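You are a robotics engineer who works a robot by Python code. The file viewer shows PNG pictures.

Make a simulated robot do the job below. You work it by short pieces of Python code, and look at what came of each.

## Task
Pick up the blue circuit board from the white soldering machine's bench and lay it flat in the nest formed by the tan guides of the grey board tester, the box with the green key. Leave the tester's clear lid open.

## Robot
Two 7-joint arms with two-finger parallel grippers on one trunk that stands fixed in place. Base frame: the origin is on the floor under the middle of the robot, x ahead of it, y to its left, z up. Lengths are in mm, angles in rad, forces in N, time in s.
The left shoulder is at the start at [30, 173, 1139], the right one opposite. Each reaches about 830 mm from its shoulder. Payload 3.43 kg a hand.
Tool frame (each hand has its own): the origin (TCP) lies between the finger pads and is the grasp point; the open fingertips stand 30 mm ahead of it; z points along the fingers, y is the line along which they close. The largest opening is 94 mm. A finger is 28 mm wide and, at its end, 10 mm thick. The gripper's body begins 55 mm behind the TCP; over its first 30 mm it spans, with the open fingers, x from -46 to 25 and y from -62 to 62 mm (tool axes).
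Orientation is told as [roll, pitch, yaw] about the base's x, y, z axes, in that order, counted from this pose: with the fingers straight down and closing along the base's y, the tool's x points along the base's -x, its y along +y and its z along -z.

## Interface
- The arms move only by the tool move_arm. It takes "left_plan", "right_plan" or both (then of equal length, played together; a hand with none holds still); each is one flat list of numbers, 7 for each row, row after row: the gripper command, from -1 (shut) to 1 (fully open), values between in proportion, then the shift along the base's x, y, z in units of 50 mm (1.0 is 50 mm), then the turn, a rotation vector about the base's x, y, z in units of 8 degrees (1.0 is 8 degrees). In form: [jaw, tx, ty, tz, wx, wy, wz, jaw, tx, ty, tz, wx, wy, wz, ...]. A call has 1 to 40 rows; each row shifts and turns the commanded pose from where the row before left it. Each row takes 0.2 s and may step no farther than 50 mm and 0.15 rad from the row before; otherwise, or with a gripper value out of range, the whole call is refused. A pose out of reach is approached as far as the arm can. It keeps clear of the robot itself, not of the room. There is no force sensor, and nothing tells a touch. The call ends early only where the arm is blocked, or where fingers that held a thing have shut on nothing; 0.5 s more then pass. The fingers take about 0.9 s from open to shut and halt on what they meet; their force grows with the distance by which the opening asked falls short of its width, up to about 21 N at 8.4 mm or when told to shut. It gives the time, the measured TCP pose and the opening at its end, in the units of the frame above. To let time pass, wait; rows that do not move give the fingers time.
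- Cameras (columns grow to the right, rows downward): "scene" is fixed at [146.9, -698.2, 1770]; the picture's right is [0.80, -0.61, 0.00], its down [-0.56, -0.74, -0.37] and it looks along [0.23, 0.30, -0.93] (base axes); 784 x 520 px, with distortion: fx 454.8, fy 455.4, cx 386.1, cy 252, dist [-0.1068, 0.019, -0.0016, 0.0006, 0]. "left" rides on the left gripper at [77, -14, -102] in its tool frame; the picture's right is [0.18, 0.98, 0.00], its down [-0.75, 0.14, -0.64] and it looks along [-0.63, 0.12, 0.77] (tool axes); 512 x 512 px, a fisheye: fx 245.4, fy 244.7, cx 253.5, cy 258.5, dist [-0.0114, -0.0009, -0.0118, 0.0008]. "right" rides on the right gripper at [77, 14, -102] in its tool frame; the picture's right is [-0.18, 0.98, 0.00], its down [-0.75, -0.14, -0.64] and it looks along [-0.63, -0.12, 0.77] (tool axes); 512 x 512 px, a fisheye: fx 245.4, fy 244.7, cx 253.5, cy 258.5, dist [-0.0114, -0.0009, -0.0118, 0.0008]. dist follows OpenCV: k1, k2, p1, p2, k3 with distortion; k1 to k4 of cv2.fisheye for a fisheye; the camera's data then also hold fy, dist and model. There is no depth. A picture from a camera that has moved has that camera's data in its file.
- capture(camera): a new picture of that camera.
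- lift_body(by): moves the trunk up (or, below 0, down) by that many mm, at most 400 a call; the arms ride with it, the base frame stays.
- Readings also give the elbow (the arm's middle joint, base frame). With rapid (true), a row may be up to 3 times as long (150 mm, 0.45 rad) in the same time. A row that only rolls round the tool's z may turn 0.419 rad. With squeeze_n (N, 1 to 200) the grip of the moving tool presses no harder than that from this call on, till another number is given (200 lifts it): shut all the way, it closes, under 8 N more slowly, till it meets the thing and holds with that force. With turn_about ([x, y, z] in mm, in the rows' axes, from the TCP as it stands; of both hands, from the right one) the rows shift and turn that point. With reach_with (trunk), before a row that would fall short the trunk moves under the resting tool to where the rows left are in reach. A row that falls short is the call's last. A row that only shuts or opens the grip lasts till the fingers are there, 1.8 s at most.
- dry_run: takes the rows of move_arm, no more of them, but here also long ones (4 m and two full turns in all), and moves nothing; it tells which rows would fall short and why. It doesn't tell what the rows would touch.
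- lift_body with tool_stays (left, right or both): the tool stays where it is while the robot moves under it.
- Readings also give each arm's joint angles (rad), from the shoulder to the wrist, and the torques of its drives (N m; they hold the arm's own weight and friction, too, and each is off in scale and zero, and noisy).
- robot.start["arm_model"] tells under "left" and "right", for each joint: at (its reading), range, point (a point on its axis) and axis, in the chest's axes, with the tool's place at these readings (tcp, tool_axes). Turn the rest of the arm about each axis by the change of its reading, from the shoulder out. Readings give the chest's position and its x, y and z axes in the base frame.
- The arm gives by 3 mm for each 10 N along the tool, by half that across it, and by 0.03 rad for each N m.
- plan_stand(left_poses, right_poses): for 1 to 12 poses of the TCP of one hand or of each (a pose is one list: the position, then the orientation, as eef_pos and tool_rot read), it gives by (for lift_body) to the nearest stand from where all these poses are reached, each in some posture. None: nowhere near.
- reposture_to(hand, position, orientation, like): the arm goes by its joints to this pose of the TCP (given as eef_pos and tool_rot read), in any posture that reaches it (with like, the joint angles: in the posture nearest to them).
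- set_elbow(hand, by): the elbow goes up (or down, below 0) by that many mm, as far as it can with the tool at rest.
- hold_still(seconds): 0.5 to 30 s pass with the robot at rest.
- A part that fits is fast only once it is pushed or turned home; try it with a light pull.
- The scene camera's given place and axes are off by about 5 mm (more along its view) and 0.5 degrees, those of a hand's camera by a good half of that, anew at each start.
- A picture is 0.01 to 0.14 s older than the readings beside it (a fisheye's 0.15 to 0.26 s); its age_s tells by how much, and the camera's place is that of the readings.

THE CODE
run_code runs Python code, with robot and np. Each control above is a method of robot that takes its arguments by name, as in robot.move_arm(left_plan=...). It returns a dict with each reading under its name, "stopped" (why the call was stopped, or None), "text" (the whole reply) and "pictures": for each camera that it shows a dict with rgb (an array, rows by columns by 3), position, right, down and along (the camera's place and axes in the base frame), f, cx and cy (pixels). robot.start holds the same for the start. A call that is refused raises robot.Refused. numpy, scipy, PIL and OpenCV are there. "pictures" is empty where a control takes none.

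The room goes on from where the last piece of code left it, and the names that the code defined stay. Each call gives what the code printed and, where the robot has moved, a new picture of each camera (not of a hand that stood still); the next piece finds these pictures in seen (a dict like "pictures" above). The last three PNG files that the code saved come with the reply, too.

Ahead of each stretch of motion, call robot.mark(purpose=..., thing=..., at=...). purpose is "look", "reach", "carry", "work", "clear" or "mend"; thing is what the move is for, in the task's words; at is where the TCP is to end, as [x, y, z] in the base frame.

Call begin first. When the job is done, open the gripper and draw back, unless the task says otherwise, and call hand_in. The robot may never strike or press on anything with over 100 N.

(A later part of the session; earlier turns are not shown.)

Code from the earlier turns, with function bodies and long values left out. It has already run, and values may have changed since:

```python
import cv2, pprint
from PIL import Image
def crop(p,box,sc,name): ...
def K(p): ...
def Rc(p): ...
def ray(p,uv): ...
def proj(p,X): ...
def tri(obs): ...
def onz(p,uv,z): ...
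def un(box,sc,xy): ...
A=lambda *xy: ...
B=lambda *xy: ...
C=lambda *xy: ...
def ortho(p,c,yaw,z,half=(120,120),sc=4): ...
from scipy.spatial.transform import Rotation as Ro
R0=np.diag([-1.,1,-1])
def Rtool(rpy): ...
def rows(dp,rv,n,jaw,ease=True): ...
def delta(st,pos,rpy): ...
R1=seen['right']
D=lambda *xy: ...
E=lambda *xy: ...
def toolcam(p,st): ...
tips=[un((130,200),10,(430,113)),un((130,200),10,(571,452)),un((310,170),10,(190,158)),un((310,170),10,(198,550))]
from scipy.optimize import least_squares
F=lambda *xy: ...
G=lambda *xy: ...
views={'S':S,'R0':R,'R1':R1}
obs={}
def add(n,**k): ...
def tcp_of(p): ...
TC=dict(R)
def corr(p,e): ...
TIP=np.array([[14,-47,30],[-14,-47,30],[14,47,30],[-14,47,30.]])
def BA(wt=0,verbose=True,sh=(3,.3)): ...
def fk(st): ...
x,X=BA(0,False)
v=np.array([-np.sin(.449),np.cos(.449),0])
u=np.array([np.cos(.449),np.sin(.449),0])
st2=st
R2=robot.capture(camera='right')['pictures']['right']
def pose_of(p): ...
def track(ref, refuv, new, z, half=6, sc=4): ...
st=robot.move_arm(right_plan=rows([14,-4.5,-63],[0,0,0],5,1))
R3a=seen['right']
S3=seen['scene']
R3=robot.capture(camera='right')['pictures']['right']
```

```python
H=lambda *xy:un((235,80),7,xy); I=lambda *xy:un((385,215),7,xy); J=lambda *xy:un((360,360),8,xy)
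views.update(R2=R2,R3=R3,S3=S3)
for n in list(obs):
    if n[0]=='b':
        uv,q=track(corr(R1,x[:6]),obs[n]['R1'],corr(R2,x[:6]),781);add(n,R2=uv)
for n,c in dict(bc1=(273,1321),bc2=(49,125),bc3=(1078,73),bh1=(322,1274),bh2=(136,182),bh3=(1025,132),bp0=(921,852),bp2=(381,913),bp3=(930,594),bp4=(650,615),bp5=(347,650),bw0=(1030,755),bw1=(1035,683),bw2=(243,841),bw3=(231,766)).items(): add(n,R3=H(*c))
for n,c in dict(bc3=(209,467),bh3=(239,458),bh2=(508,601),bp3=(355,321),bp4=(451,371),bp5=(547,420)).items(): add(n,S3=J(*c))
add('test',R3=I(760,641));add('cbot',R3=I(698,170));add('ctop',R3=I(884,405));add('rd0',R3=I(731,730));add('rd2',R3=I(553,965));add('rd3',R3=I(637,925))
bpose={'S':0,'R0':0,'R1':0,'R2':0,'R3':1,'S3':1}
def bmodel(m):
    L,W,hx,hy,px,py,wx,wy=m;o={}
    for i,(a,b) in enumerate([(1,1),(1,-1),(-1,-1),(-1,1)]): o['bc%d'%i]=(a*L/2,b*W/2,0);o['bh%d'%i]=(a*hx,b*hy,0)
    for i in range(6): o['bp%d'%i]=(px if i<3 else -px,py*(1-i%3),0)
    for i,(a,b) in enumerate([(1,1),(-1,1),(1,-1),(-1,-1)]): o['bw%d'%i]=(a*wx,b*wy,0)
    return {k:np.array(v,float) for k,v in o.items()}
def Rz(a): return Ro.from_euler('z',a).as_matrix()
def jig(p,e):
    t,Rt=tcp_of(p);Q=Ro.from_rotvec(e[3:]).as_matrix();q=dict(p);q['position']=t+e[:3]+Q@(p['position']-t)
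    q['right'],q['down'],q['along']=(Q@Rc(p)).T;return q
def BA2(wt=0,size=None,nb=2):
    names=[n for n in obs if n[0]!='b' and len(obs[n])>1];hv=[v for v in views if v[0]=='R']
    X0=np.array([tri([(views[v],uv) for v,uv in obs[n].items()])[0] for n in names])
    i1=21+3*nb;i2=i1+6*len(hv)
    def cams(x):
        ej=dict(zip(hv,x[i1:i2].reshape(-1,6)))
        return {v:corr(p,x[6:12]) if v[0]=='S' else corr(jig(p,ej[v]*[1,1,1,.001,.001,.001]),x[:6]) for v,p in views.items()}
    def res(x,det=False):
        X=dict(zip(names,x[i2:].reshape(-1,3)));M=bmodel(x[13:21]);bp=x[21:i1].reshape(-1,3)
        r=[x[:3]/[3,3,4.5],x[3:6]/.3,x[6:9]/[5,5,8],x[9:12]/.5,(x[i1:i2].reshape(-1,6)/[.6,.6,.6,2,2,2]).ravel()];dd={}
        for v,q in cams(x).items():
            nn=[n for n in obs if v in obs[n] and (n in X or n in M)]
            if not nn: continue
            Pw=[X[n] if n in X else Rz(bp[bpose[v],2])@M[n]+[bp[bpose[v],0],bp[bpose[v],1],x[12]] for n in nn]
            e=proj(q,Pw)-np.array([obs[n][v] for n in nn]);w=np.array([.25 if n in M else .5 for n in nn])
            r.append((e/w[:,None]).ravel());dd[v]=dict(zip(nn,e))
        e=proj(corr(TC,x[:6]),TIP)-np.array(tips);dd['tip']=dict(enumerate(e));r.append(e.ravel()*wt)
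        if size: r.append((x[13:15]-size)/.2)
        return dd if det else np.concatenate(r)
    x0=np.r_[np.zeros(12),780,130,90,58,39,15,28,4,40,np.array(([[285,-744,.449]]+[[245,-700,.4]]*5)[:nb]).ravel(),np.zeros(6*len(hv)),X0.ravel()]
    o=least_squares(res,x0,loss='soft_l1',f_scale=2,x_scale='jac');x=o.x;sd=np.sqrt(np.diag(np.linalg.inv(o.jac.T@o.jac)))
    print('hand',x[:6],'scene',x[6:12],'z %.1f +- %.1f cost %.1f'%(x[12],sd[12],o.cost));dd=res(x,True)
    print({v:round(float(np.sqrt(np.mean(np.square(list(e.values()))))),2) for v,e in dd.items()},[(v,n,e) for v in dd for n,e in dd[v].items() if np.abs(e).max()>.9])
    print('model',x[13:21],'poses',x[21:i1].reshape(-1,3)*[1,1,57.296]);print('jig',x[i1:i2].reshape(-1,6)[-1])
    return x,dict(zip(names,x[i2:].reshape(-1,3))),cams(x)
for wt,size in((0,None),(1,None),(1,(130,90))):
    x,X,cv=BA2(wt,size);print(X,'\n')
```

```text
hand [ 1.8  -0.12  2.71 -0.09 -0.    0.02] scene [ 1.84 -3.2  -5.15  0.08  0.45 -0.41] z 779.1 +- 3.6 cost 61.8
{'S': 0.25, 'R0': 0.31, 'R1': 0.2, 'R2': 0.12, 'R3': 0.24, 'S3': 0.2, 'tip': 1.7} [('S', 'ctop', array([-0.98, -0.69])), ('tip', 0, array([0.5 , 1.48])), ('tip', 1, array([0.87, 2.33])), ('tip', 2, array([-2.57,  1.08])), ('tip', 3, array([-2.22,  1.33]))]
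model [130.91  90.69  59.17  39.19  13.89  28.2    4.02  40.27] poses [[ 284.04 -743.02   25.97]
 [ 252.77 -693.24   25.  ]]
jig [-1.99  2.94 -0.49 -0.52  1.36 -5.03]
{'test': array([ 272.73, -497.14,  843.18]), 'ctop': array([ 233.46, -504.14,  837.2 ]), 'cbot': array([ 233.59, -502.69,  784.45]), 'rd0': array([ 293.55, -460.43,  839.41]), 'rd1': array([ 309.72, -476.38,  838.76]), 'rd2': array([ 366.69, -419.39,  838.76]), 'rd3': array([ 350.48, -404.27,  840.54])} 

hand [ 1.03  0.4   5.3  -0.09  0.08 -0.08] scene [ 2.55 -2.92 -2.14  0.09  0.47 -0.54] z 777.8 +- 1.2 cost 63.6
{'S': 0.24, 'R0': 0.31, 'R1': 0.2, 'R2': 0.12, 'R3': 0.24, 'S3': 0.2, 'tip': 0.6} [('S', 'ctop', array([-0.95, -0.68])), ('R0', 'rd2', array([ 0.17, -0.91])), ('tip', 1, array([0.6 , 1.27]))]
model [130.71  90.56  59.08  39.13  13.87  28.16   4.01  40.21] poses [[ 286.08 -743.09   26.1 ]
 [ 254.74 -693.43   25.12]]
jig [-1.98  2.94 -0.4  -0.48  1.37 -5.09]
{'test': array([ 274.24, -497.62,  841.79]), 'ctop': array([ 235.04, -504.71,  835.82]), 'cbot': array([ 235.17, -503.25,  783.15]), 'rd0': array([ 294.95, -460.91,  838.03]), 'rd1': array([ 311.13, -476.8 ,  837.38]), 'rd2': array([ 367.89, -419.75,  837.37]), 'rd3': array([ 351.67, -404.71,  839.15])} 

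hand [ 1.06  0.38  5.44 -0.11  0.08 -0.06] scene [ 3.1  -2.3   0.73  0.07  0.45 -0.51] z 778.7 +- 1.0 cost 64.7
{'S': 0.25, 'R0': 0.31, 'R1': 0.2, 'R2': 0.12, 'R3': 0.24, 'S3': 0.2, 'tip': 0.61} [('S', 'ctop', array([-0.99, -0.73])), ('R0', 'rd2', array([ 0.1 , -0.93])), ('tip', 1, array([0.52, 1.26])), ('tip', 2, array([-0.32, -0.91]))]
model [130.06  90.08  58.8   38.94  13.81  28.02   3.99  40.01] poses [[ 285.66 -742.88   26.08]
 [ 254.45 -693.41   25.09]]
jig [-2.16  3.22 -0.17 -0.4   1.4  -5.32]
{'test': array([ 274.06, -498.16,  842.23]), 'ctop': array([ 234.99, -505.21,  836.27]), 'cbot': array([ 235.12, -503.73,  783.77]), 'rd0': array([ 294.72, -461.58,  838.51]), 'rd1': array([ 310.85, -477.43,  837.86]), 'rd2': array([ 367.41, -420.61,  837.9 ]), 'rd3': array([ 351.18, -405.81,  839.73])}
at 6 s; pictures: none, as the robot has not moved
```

```python
import time
R4=robot.capture(camera='right')['pictures']['right'];S4=robot.capture(camera='scene')['pictures']['scene']
print(pose_of(R3a)[0],pose_of(R3)[0],pose_of(R4)[0])
for nm,Q in (('R3a',R3a),('R4',R4)):
  for n in ('bh2','bh3','bp5','bh1'):
    uv,q=track(corr(R3,x[:6]),obs[n]['R3'],corr(Q,x[:6]),779);print(nm,n,None if uv is None else uv-obs[n]['R3'],q)
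Image.fromarray(np.hstack([R3a['rgb'],R3['rgb'],R4['rgb']])).save('a.png')
crop(S4,(360,360,500,470),8,'c.png')
```

```text
[ 282.26 -741.34  827.08] [ 282.26 -741.34  827.08] [ 282.26 -741.34  827.08]
R3a bh2 [0.   0.01] 0.99911636
R3a bh3 [-0. -0.] 0.99920195
R3a bp5 [-0.    0.01] 0.9991644
R3a bh1 [ 0.01 -0.  ] 0.99976474
R4 bh2 [-0.  0.] 0.99918324
R4 bh3 [-0.  0.] 0.99918157
R4 bp5 [ 0. -0.] 0.9992068
R4 bh1 [ 0.01 -0.  ] 0.9997832
at 6 s; pictures: a.png, c.png
```

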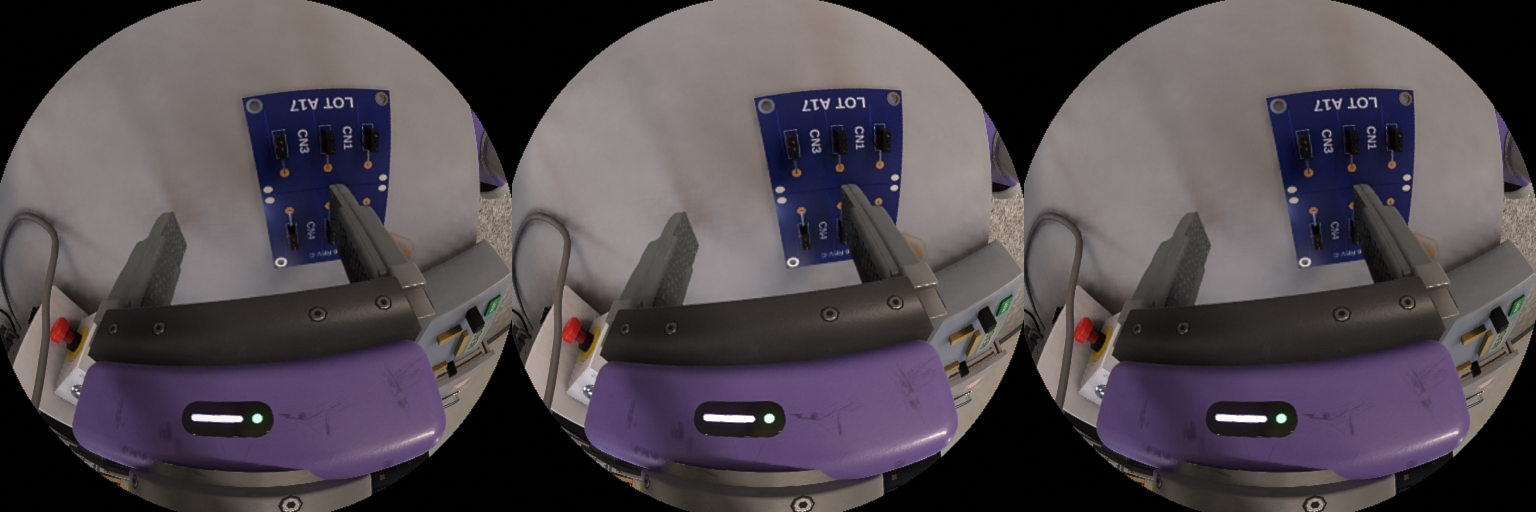

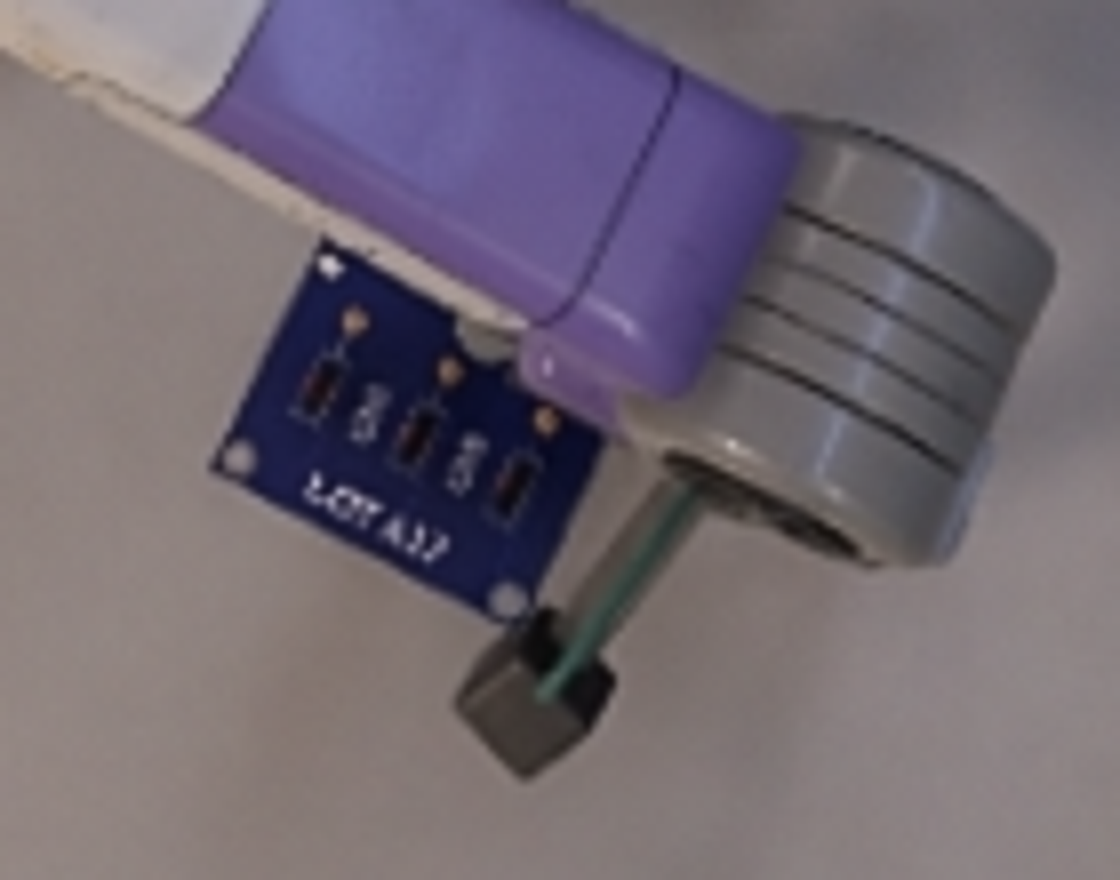

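```python
st=robot.hold_still(seconds=0.5);print(st['t'],st['right_eef_pos'],st['right_tool_rot'],st['right_joint torques'])
R4=robot.capture(camera='right')['pictures']['right'];S4=robot.capture(camera='scene')['pictures']['scene']
def track(ref,refuv,new,z,half=6,sc=4,m=5,shift=(0,0,0)):
    Xp=onz(ref,refuv,z);Xn=Xp+shift
    a=ortho(ref,Xp,0,z,(half,half),sc).astype(np.float32)
    b=ortho(new,Xn,0,Xn[2],(half+m,half+m),sc).astype(np.float32)
    r=cv2.matchTemplate(b,a,cv2.TM_CCOEFF_NORMED);j,i=np.unravel_index(r.argmax(),r.shape)
    if min(i,j)==0 or max(i,j)==r.shape[0]-1: return None,0
    f=lambda l,c,h:(l-h)/(2*(l-2*c+h))
    di=i+f(*r[j,i-1:i+2])-m*sc;dj=j+f(*r[j-1:j+2,i])-m*sc
    return proj(new,Xn+[di/sc,-dj/sc,0])[0],r.max()
print(pose_of(R4))
for n in ('bh2','bh3','bp5','bh1'):
    uv,q=track(corr(R3,x[:6]),obs[n]['R3'],corr(R4,x[:6]),779,m=12);print(n,None if uv is None else uv-obs[n]['R3'],q)
for n in ('bh3','bp3'):
    uv,q=track(cv['S'],obs[n]['S3'],corr(S4,x[6:12]),779,m=12);print(n,None if uv is None else uv-obs[n]['S3'],q)
Image.fromarray(np.hstack([R3['rgb'],R4['rgb']])).save('a.png')
```

```text
6.6 [283.0, -741.1, 828.7] [-0.003, 0.004, 0.446] [-3.04, -19.83, 0.17, -5.93, -0.02, 0.08, -0.03]
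(array([ 282.26, -741.44,  827.08]), array([-0.  ,  0.  ,  0.45]))
bh2 None 0
bh3 None 0
bp5 None 0
bh1 None 0
bh3 [-2.37  1.89] 0.5620528
bp3 [-3.   -1.47] 0.62205666
at 7 s; pictures: scene, a.png
```

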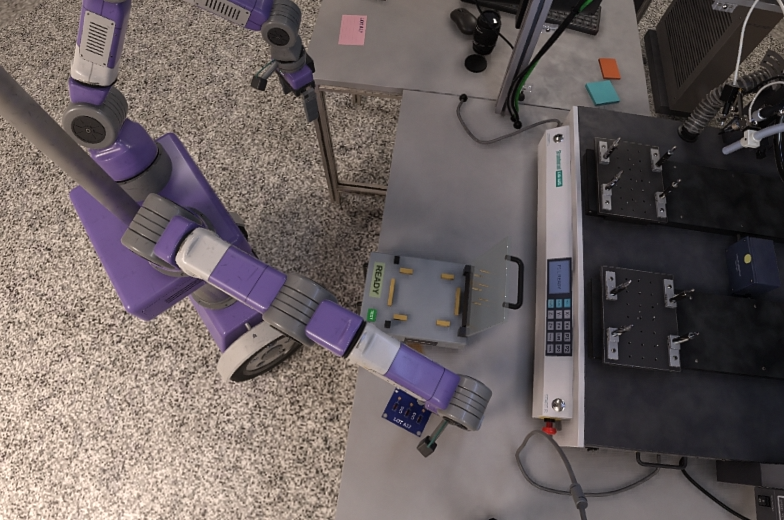

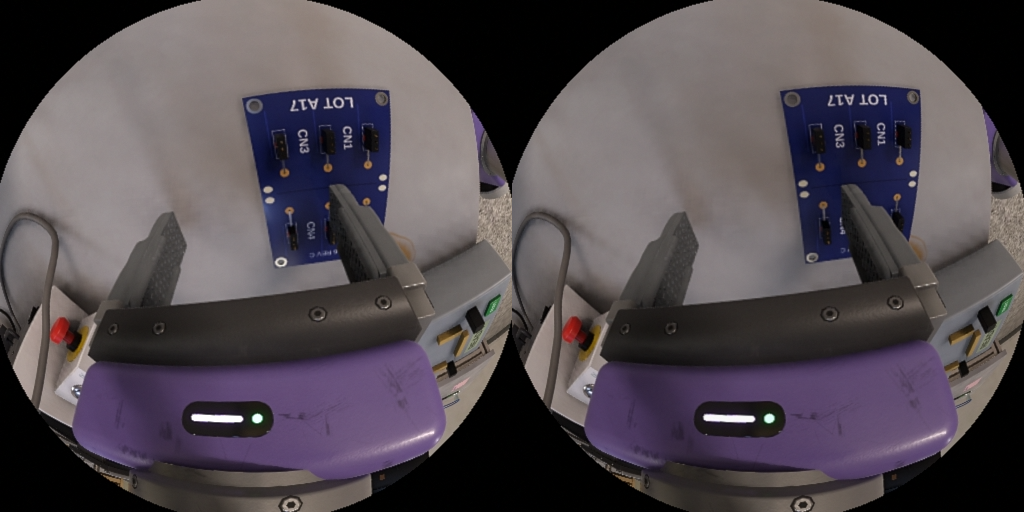

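```python
st=robot.hold_still(seconds=0.5);print(st['t'],st['right_eef_pos'],st['right_tool_rot'],st['right_joint torques']);st5=st
R5=robot.capture(camera='right')['pictures']['right'];S5=robot.capture(camera='scene')['pictures']['scene']
for p_ in ((280,99),(401,98),(308,167),(300,258)):
    uv,q=track(corr(R4,x[:6]),p_,corr(R5,x[:6]),779,m=12);print(None if uv is None else uv-p_,q)
crop(R5,(260,75,420,270),7,'a.png');crop(S5,(360,360,500,470),8,'c.png')
```

```text
7.1 [283.0, -741.1, 828.7] [-0.003, 0.004, 0.446] [-3.27, -19.84, 0.27, -6.0, -0.04, 0.08, -0.01]
[0.06 0.09] 0.99535334
[-0.02  0.07] 0.9961354
[0.02 0.05] 0.9985308
[ 0.05 -0.01] 0.9975557
at 7 s; pictures: scene, a.png, c.png
```

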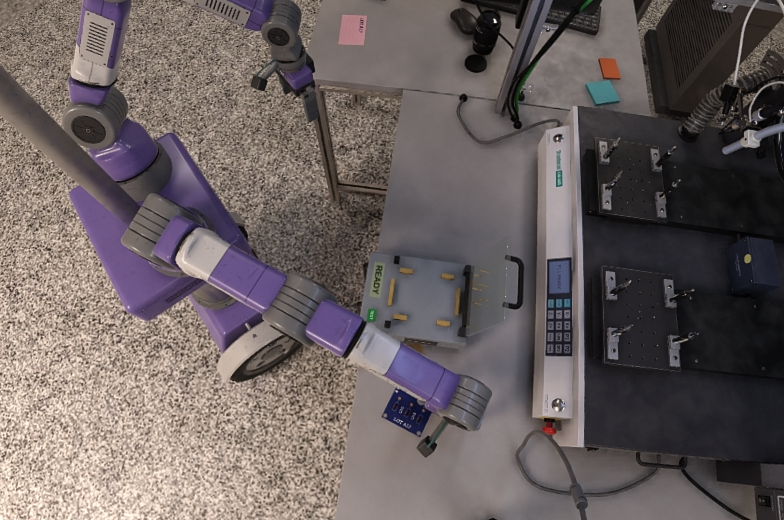

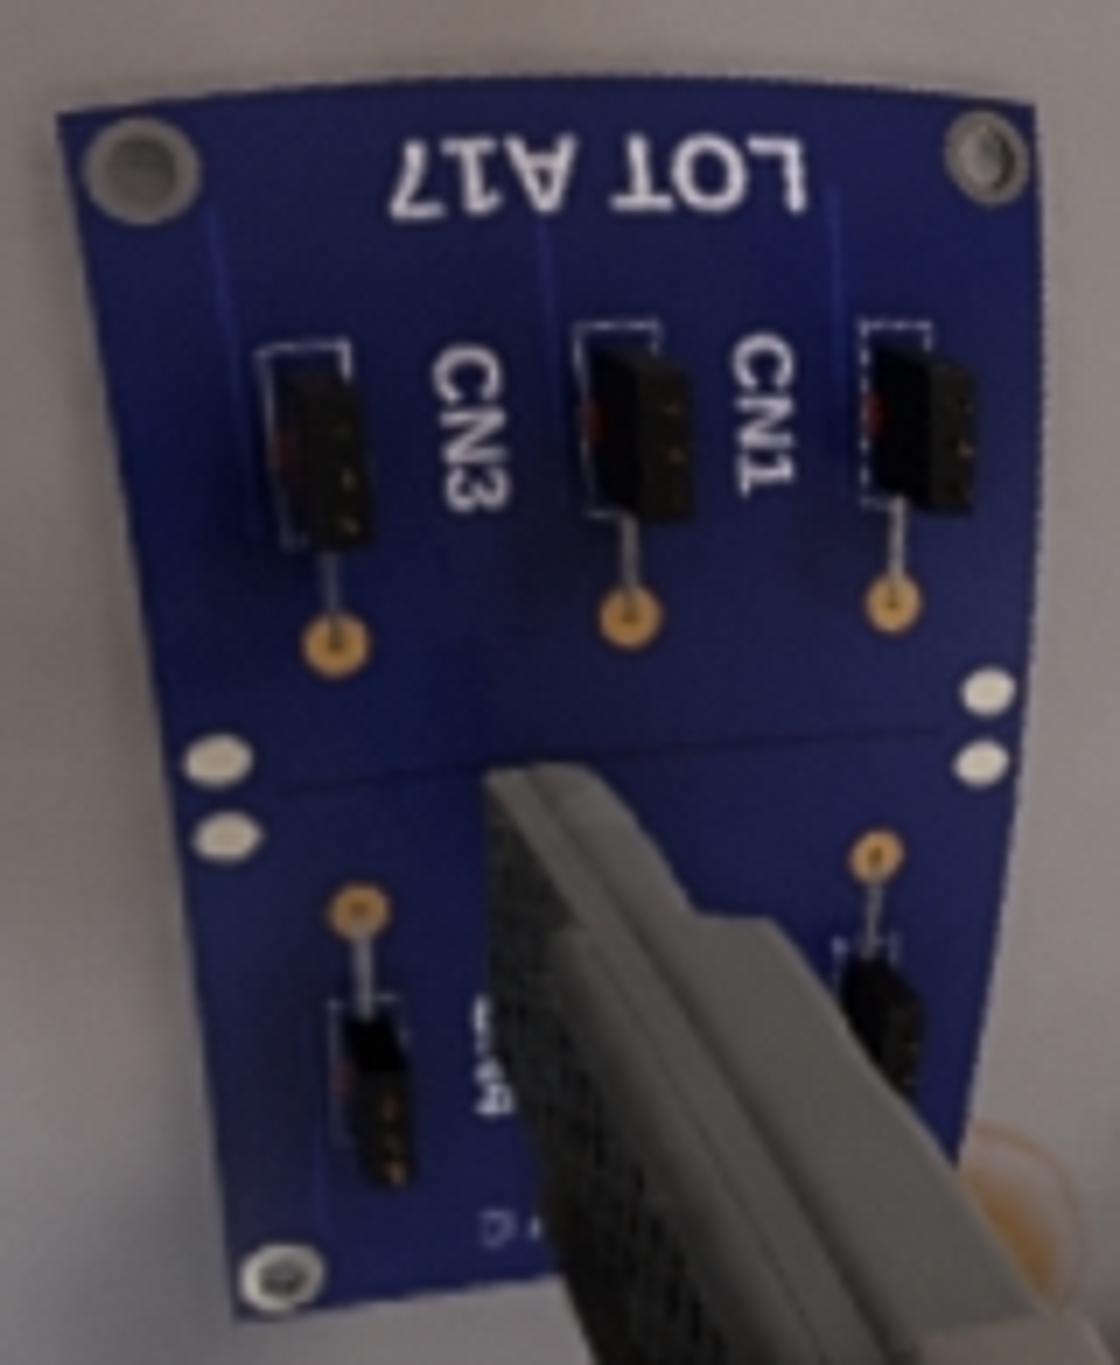

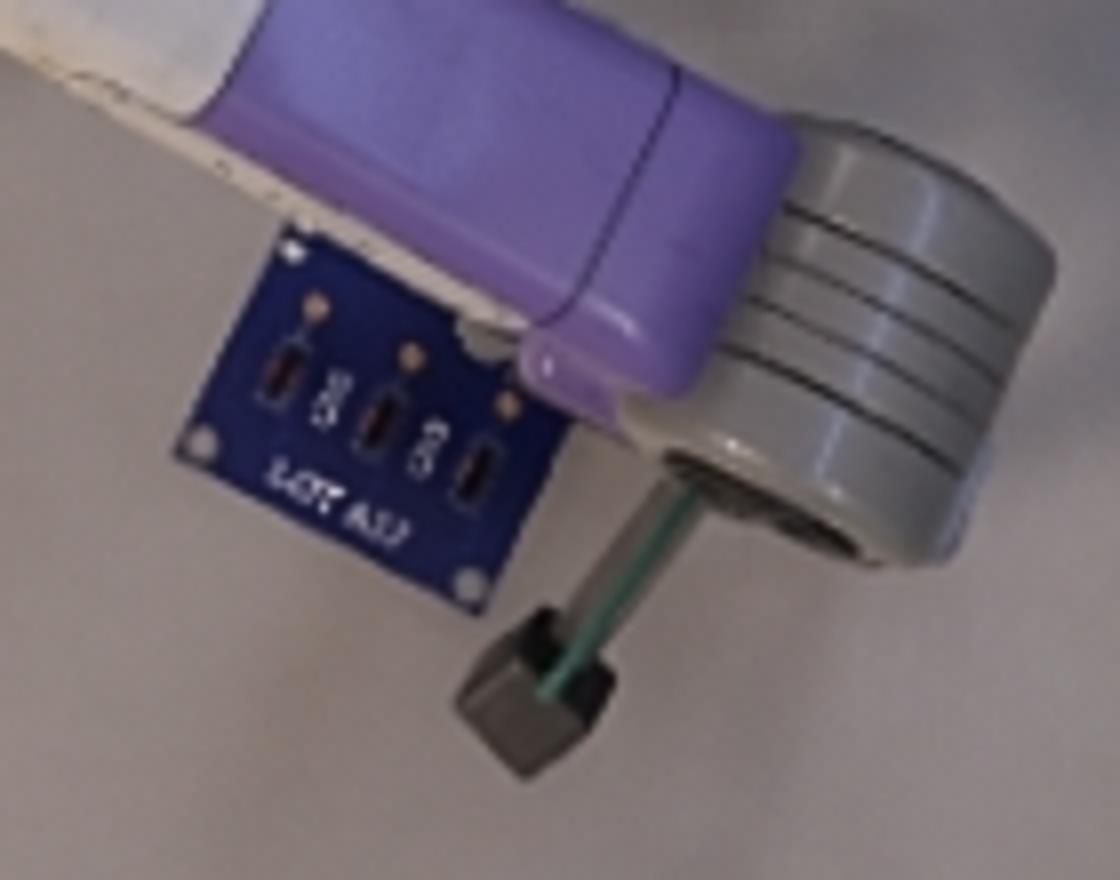

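```python
H=lambda *xy:un((260,75),7,xy)
for n in obs:
    if n[0]=='b': obs[n].pop('R3',None);obs[n].pop('S3',None)
views['R3']=R5;views['S3']=S5
for n,c in dict(bc1=(234,1322),bc2=(55,113),bc3=(1034,104),bh1=(282,1277),bh2=(141,171),bh3=(986,158),bp0=(877,857),bp2=(358,909),bp3=(893,603),bp4=(630,618),bp5=(336,645),bw0=(981,763),bw1=(988,691),bw2=(226,836),bw3=(218,760)).items(): add(n,R3=H(*c))
for n,c in dict(bc3=(171,455),bc2=(482,618),bh3=(202,442),bh2=(470,585),bp3=(316,307),bp4=(412,356),bp5=(508,405)).items(): add(n,S3=J(*c))
for wt,size in((0,(130,90)),(1,(130,90))):
    x,X,cv=BA2(wt,size);print(X,'\n')
np.set_printoptions(precision=4);print(pose_of(R5),fk(st5));np.set_printoptions(precision=2)
```

```text
hand [ 1.84  0.41  3.18 -0.14  0.01  0.01] scene [ 3.43 -3.28 -2.81  0.08  0.4  -0.24] z 780.2 +- 3.5 cost 42.1
{'S': 0.23, 'R0': 0.29, 'R1': 0.19, 'R2': 0.12, 'R3': 0.21, 'S3': 0.09, 'tip': 1.28} [('tip', 1, array([0.58, 1.33])), ('tip', 2, array([-2.5 , -0.19])), ('tip', 3, array([-2.13,  0.24]))]
model [130.02  90.06  58.83  38.96  13.8   28.04   4.01  40.02] poses [[ 283.83 -742.39   25.86]
 [ 246.54 -682.99   25.64]]
jig [-0.33  0.51  0.19 -1.16 -0.37  0.47]
{'test': array([ 273.73, -497.3 ,  843.24]), 'ctop': array([ 234.46, -504.14,  837.07]), 'cbot': array([ 234.73, -502.65,  784.  ]), 'rd0': array([ 294.49, -460.65,  839.53]), 'rd1': array([ 310.31, -476.63,  839.01]), 'rd2': array([ 367.42, -419.87,  839.06]), 'rd3': array([ 351.22, -404.9 ,  840.92])} 

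hand [ 1.04  0.29  5.3  -0.14  0.08 -0.08] scene [ 3.94 -3.   -0.84  0.07  0.41 -0.36] z 778.5 +- 1.0 cost 43.7
{'S': 0.23, 'R0': 0.29, 'R1': 0.19, 'R2': 0.12, 'R3': 0.21, 'S3': 0.09, 'tip': 0.59} [('tip', 1, array([0.59, 1.24]))]
model [130.01  90.05  58.82  38.96  13.79  28.04   4.01  40.01] poses [[ 285.24 -742.72   25.98]
 [ 247.83 -683.4    25.76]]
jig [-0.31  0.5   0.21 -1.11 -0.37  0.43]
{'test': array([ 274.62, -497.74,  841.6 ]), 'ctop': array([ 235.38, -504.67,  835.43]), 'cbot': array([ 235.64, -503.18,  782.38]), 'rd0': array([ 295.3 , -461.06,  837.88]), 'rd1': array([ 311.14, -477.  ,  837.36]), 'rd2': array([ 368.13, -420.14,  837.4 ]), 'rd3': array([ 351.91, -405.18,  839.25])} 

(array([ 282.2614, -741.4534,  827.079 ]), array([-0.0042,  0.0024,  0.4467])) (array([ 283.3957, -738.5866,  828.3388]), array([-0.0019,  0.0026,  0.4476]))
at 7 s; pictures: none, as the robot has not moved
```

```python
def path(pts,rvs,jaw):
    pts=np.array(pts,float);rvs=np.array(rvs,float);out=[]
    for k in range(1,len(pts)):
        w=(Ro.from_rotvec(rvs[k])*Ro.from_rotvec(rvs[k-1]).inv()).as_rotvec()
        out+=[jaw]+list((pts[k]-pts[k-1])/50)+list(np.degrees(w)/8)
    return [float(a) for a in out]
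s=np.array([0,.15,.45,.78,.96,1]);zz=np.array([0,0,-.5,-3,-8,-12.5])
pl=path(np.c_[-34.3*s,57.3*s,zz],np.outer(s,[.003,-.003,.002]),1)
robot.mark(purpose='reach',thing='blue circuit board',at=[248,-683,815])
st=robot.move_arm(right_plan=pl);st6=st
def show(st): print({k:v for k,v in st.items() if k.startswith('right_') or k in('t','stopped')})
show(st)
```

```text
{'stopped': None, 't': 8.4, 'right_eef_pos': [247.7, -685.8, 812.7], 'right_tool_rot': [-0.001, -0.006, 0.446], 'right_grip_width': 93.6, 'right_joint angles': [1.093, 0.691, -0.101, 1.171, -0.082, 0.962, -1.571], 'right_joint torques': [-2.52, -17.51, 0.41, -5.62, 0.04, 0.16, -0.04], 'right_elbow': [132.4, -449.8, 1158.1]}
at 8 s; pictures: scene, right
```

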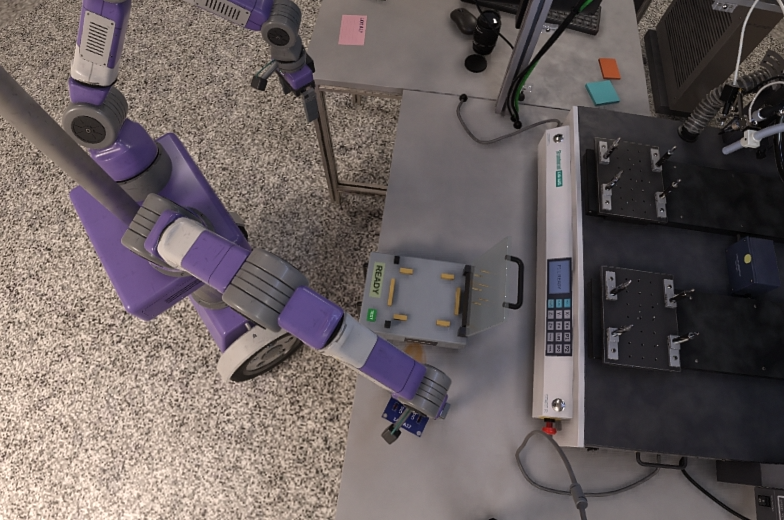

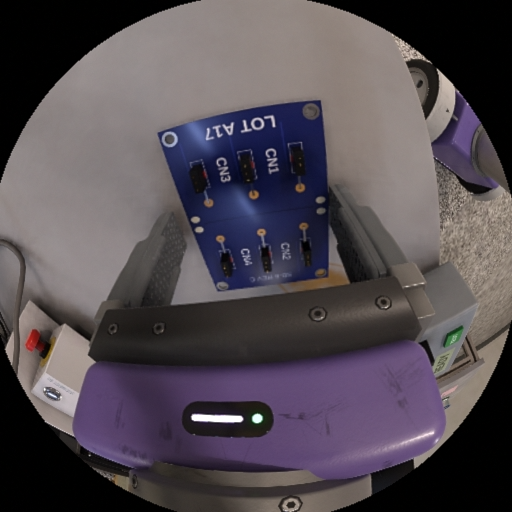

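```python
R6=seen['right'];S6=seen['scene']
M=bmodel([130,90,58.85,38.95,13.8,28.02,4,40])
def pnp(pix,cam,p0=(0,0,35)):
    # board pose in tool frame; board axes: x=-tool x, y=tool y, z=-tool z
    nn=list(pix)
    def r(a):
        Rb=Ro.from_rotvec(a[3:]).as_matrix()@R0
        return (proj(cam,[Rb@M[n]+a[:3] for n in nn])-np.array([pix[n] for n in nn])).ravel()
    o=least_squares(r,np.r_[p0,0,0,0],x_scale='jac');return o.x,np.sqrt(np.mean(o.fun**2))
c6=corr(R6,x[:6]);pix={}
Pb0=x[21:24];Pb1=x[24:27]
for n in M:
    ref=cv['R1'];a=Rz(Pb0[2])@M[n]+[Pb0[0],Pb0[1],x[12]];b=Rz(Pb1[2])@M[n]+[Pb1[0],Pb1[1],x[12]]
    uv,q=track(ref,proj(ref,a)[0],c6,x[12],half=4,shift=b-a)
    print(n,uv,round(float(q),2))
    if q>.8: pix[n]=uv
TCc=corr(TC,x[:6]);a,e=pnp(pix,TCc);print(a[:3],np.degrees(a[3:]),e)
print([onz(TCc,t,30) for t in tips])
np.set_printoptions(precision=4);print(pose_of(R6),fk(st6));np.set_printoptions(precision=2)
crop(R6,(145,90,355,305),6,'a.png')
```

```text
bc0 [327.71 276.71] 0.83
bh0 [320.25 272.25] 0.82
bc1 [217.26 291.54] 0.96
bh1 [222.33 284.97] 0.74
bc2 [156.77 132.28] 0.97
bh2 [169.45 138.66] 0.93
bc3 [320.45  99.58] 0.99
bh3 [311.68 114.91] 0.65
bp0 [303.12 225.59] 0.94
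bp1 [260.92 231.67] 0.91
bp2 [219.87 238.13] 0.97
bp3 [299.74 187.69] 0.87
bp4 [253.27 194.96] 0.51
bp5 [208.5  202.73] 0.96
bw0 [320.38 210.49] 0.97
bw1 [319.61 199.43] 0.97
bw2 [198.99 229.25] 0.98
bw3 [195.31 219.18] 0.98
[-2.26  2.87 35.89] [-0.1   0.22 -0.11] 0.13619889208451805
[array([ 13.81, -47.13,  30.  ]), array([-12.92, -47.04,  30.  ]), array([13.47, 47.18, 30.  ]), array([-13.9 ,  47.16,  30.  ])]
(array([ 246.9578, -686.6621,  813.1462]), array([-0.0014, -0.0042,  0.4459])) (array([ 247.4554, -684.4409,  814.1474]), array([ 0.0002, -0.0058,  0.4456]))
at 8 s; pictures: a.png
```

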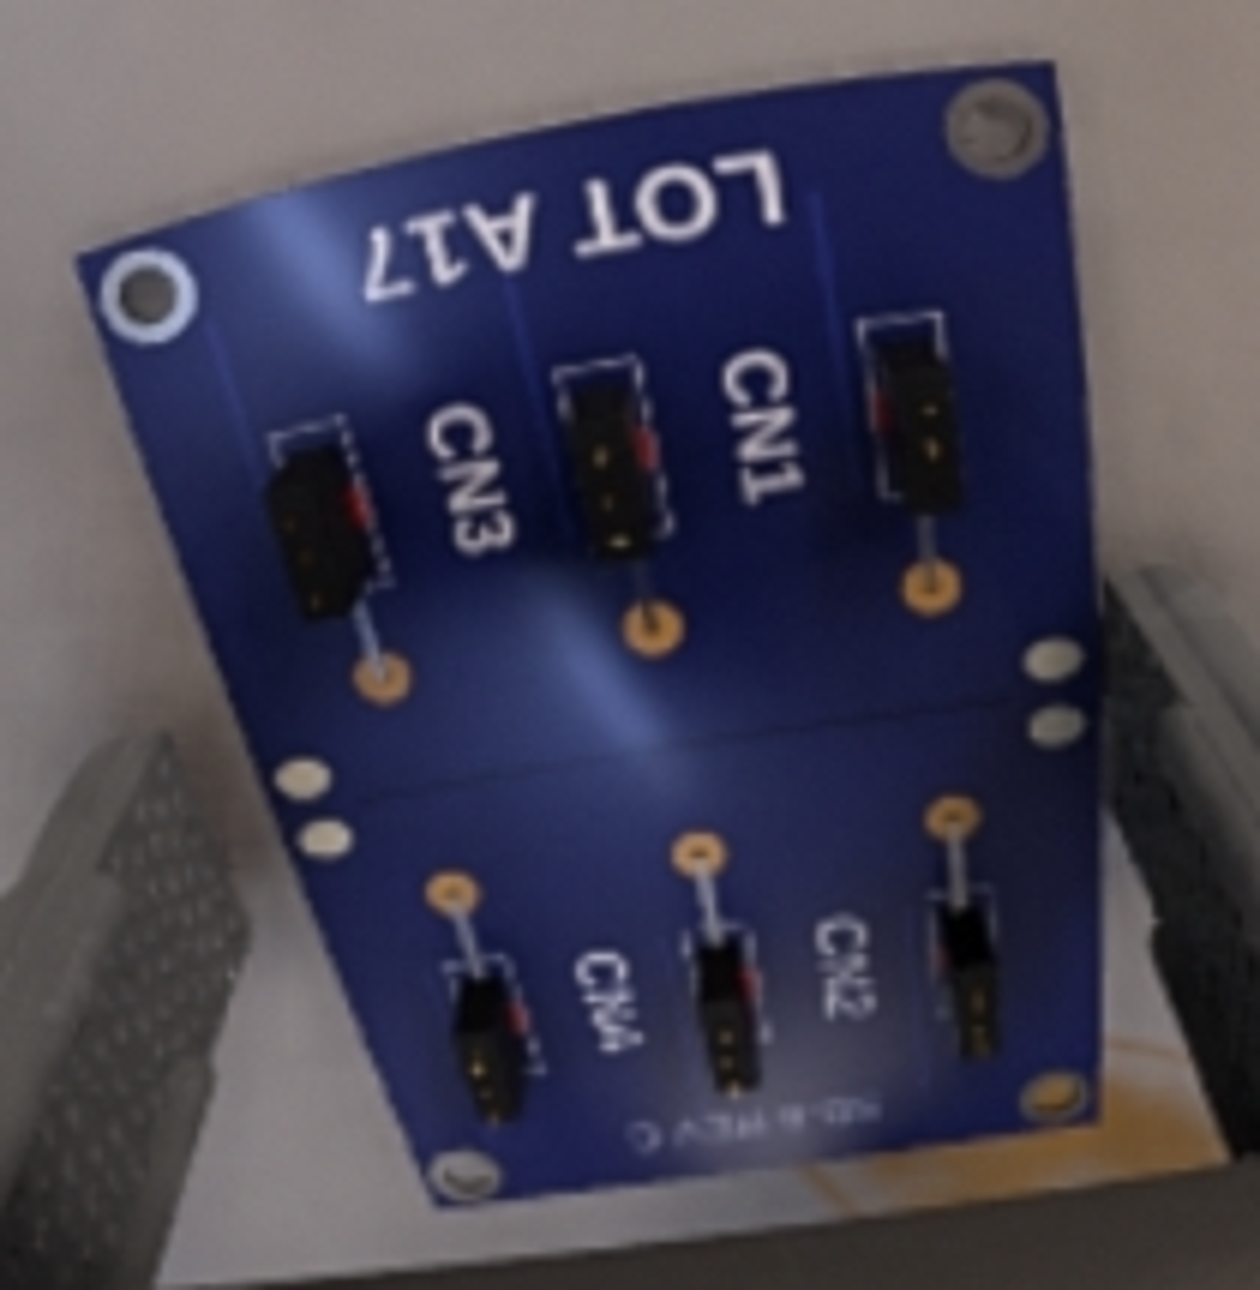

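```python
views['R6']=R6;bpose['R6']=1
H=lambda *xy:un((145,90),6,xy)
pix6={n:H(*c) for n,c in dict(bc0=(1100,1124),bc1=(436,1212),bc2=(73,256),bc3=(1055,60),bh0=(1054,1095),bh1=(464,1176),bh2=(148,296),bh3=(996,129),bp0=(952,817),bp1=(698,853),bp2=(452,892),bp3=(931,588),bp4=(653,628),bp5=(383,678),bw0=(1055,725),bw1=(1052,659),bw2=(326,838),bw3=(304,778)).items()}
a6,e=pnp(pix6,TCc);print(a6[:3],np.degrees(a6[3:]),e)
for n in pix6:add(n,R6=pix6[n])
d=2.8*v+1.8*u
pl=path([[0,0,0],d*.7+[0,0,-1],d+[0,0,-3.8]],[[0,0,0],[0,.001,0],[0,.002,0]],1)
robot.mark(purpose='reach',thing='blue circuit board',at=[248,-683,807])
st=robot.move_arm(right_plan=pl);st7=st;show(st)
```

```text
[-2.2   2.9  35.75] [-0.08  0.21 -0.13] 0.12448493657900156
{'stopped': None, 't': 9.1, 'right_eef_pos': [249.1, -681.4, 811.1], 'right_tool_rot': [-0.001, -0.006, 0.446], 'right_grip_width': 93.6, 'right_joint angles': [1.086, 0.688, -0.103, 1.196, -0.086, 0.942, -1.564], 'right_joint torques': [-2.88, -18.04, 0.36, -5.08, -0.04, 0.03, -0.02], 'right_elbow': [135.5, -444.5, 1161.8]}
at 9 s; pictures: scene, right
```

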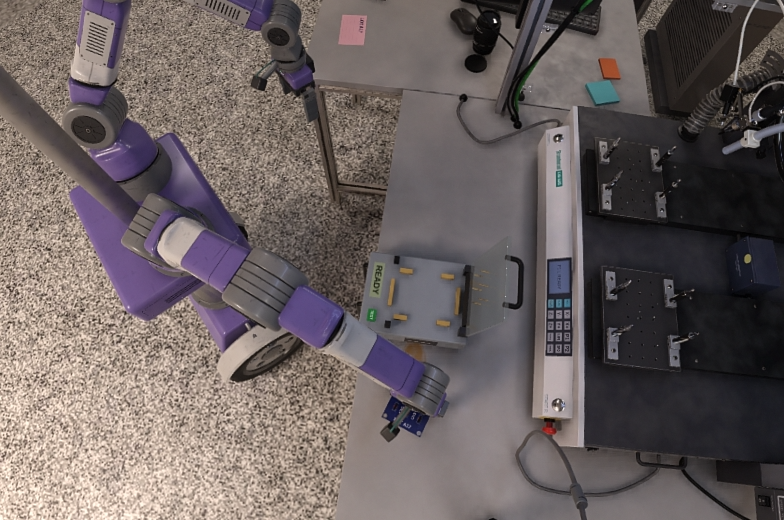

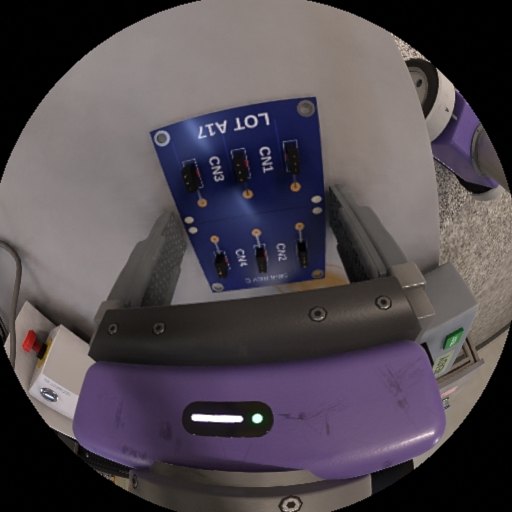

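```python
def bcam(p,a):
    # camera expressed in the board frame, for board pose a (tool frame)
    Rb=Ro.from_rotvec(a[3:]).as_matrix()@R0;q=dict(TCc);q['rgb']=p['rgb']
    q['position']=Rb.T@(TCc['position']-a[:3]);q['right'],q['down'],q['along']=(Rb.T@Rc(TCc)).T;return q
def inhand(p,guess,ref=None):
    ref=ref or bcam(R6,a6);a=np.array(guess,float)
    for it in range(2):
        px={}
        for n in M:
            uv,q=track(ref,proj(ref,M[n])[0],bcam(p,a),0,half=4,m=5 if it==0 else 2)
            if q>.85:px[n]=uv
        a,e=pnp(px,TCc)
    print('board in tool',a[:3],'deg',np.degrees(a[3:]),'rms %.2f n %d'%(e,len(px)));return a
R7=seen['right'];a7=inhand(R7,[0,0,32,0,0,0]);print(pose_of(R7)[0],fk(st7)[0])
crop(R7,(145,90,355,305),6,'a.png')
```

```text
board in tool [ 0.04 -0.16 32.93] deg [-0.03  0.25 -0.1 ] rms 0.10 n 18
[ 247.19 -682.04  809.5 ] [ 248.68 -679.86  809.65]
at 9 s; pictures: a.png
```

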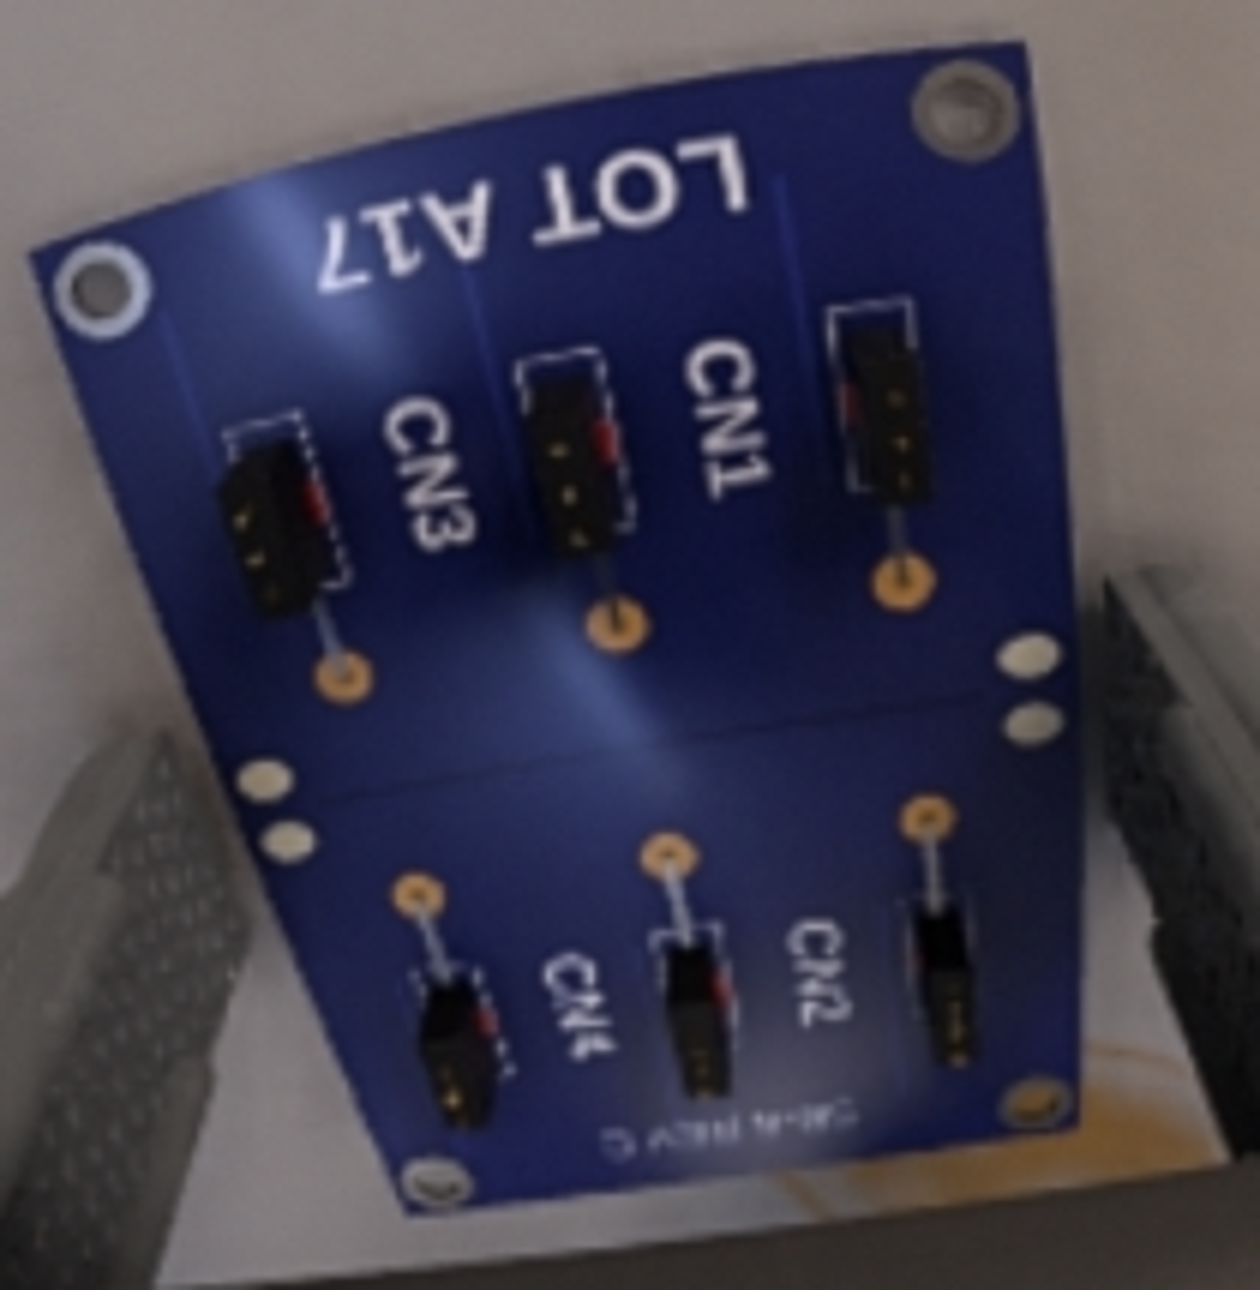

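```python
robot.mark(purpose='reach',thing='blue circuit board',at=[248,-682,805])
st=robot.move_arm(right_plan=rows([0,0,-5.5],[0,0,0],3,1));st8=st;show(st)
R8=robot.capture(camera='right')['pictures']['right'];a8=inhand(R8,[0,0,28,0,0,0]);print(pose_of(R8)[0],fk(st8)[0])
crop(R8,(145,90,355,305),6,'a.png')
```

```text
{'stopped': None, 't': 9.9, 'right_eef_pos': [249.3, -681.3, 810.6], 'right_tool_rot': [-0.001, -0.004, 0.446], 'right_grip_width': 93.5, 'right_joint angles': [1.086, 0.693, -0.103, 1.189, -0.086, 0.944, -1.564], 'right_joint torques': [-2.37, -12.58, -0.09, -3.54, -0.06, -0.25, 0.0], 'right_elbow': [134.9, -445.3, 1158.9]}
board in tool [ 0.36 -0.92 30.86] deg [-0.04  0.25 -0.11] rms 0.10 n 18
[ 247.43 -682.05  808.96] [ 248.65 -680.52  810.5 ]
at 10 s; pictures: scene, a.png
```

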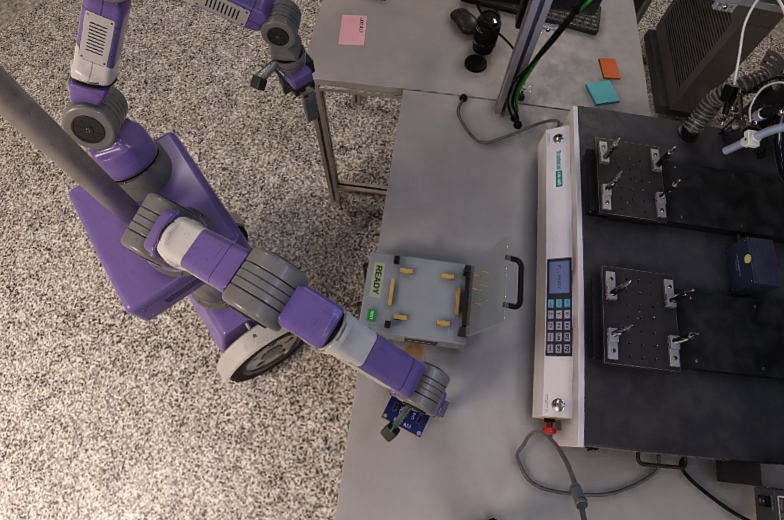

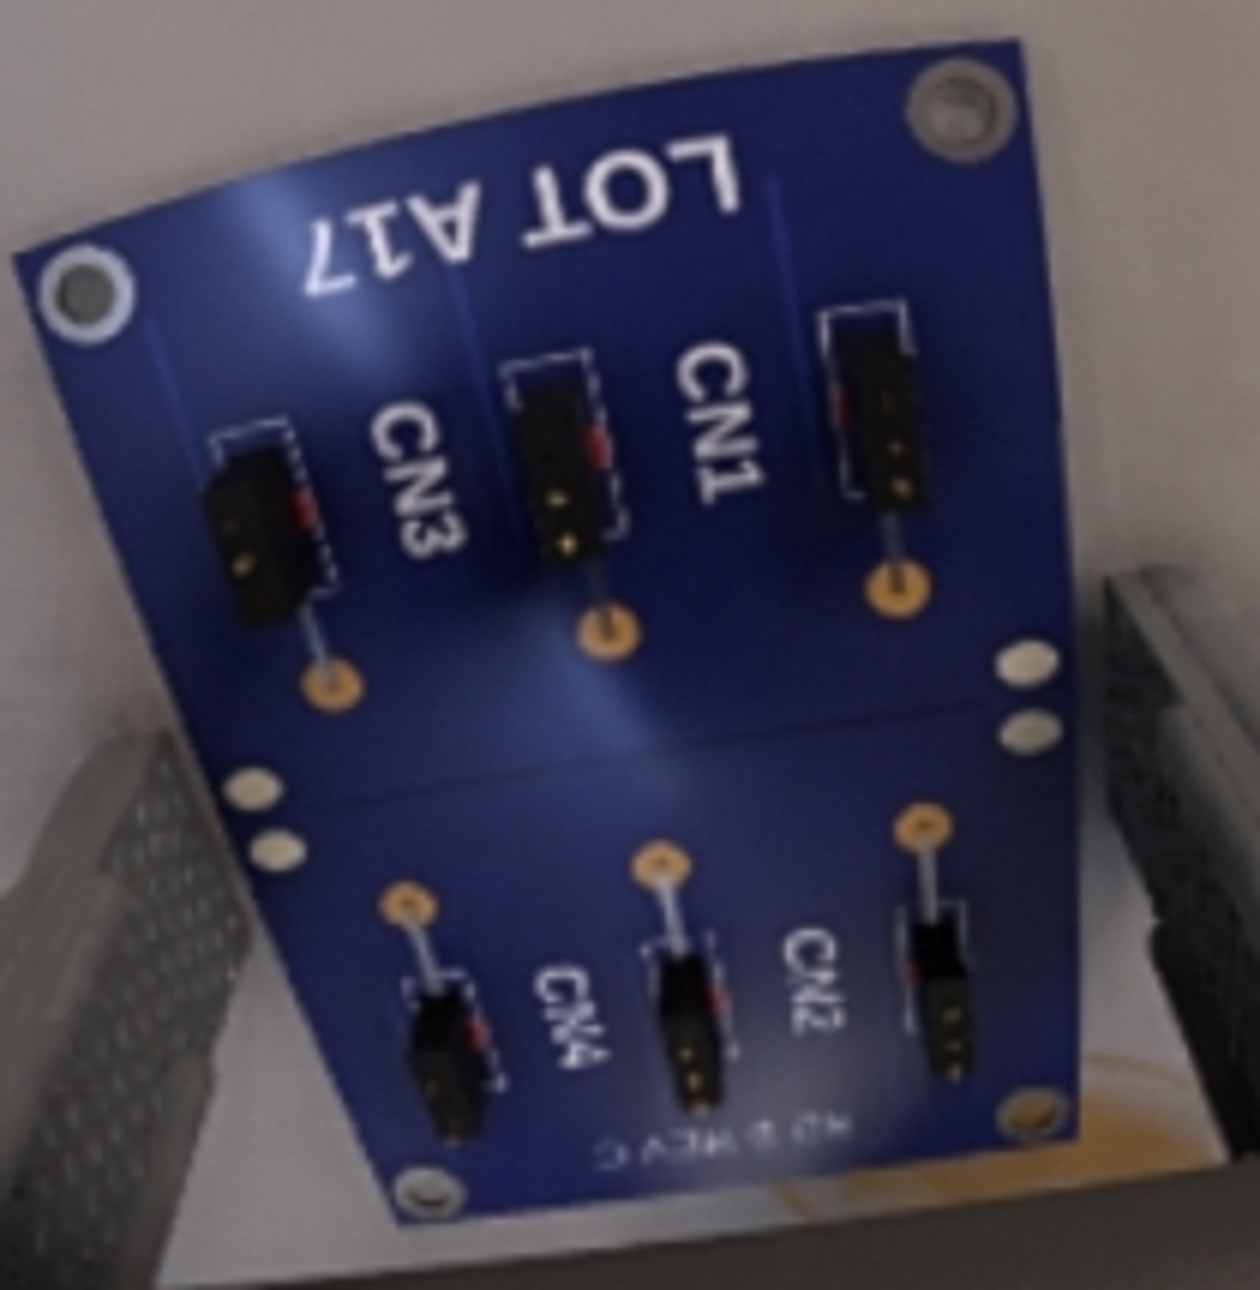

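```python
robot.mark(purpose='reach',thing='blue circuit board',at=[248,-682,809])
st=robot.move_arm(right_plan=[0.66,0,0,1.8/50,0,0,0]+[0.66,0,0,0,0,0,0]*2);st9=st;show(st)
R9=robot.capture(camera='right')['pictures']['right'];a9=inhand(R9,a8);print(pose_of(R9)[0],fk(st9)[0])
crop(R9,(140,90,350,305),6,'a.png')
```

```text
{'stopped': None, 't': 10.6, 'right_eef_pos': [249.4, -681.4, 810.6], 'right_tool_rot': [0.0, 0.0, 0.446], 'right_grip_width': 89.0, 'right_joint angles': [1.084, 0.691, -0.105, 1.19, -0.089, 0.944, -1.56], 'right_joint torques': [-2.19, -15.27, 0.24, -3.65, -0.09, -0.24, -0.01], 'right_elbow': [136.9, -447.5, 1162.3]}
board in tool [ 0.3  -0.2  30.85] deg [-0.    0.   -0.04] rms 0.07 n 18
[ 248.91 -681.55  808.22] [ 248.41 -681.01  811.04]
at 11 s; pictures: scene, right, a.png
```

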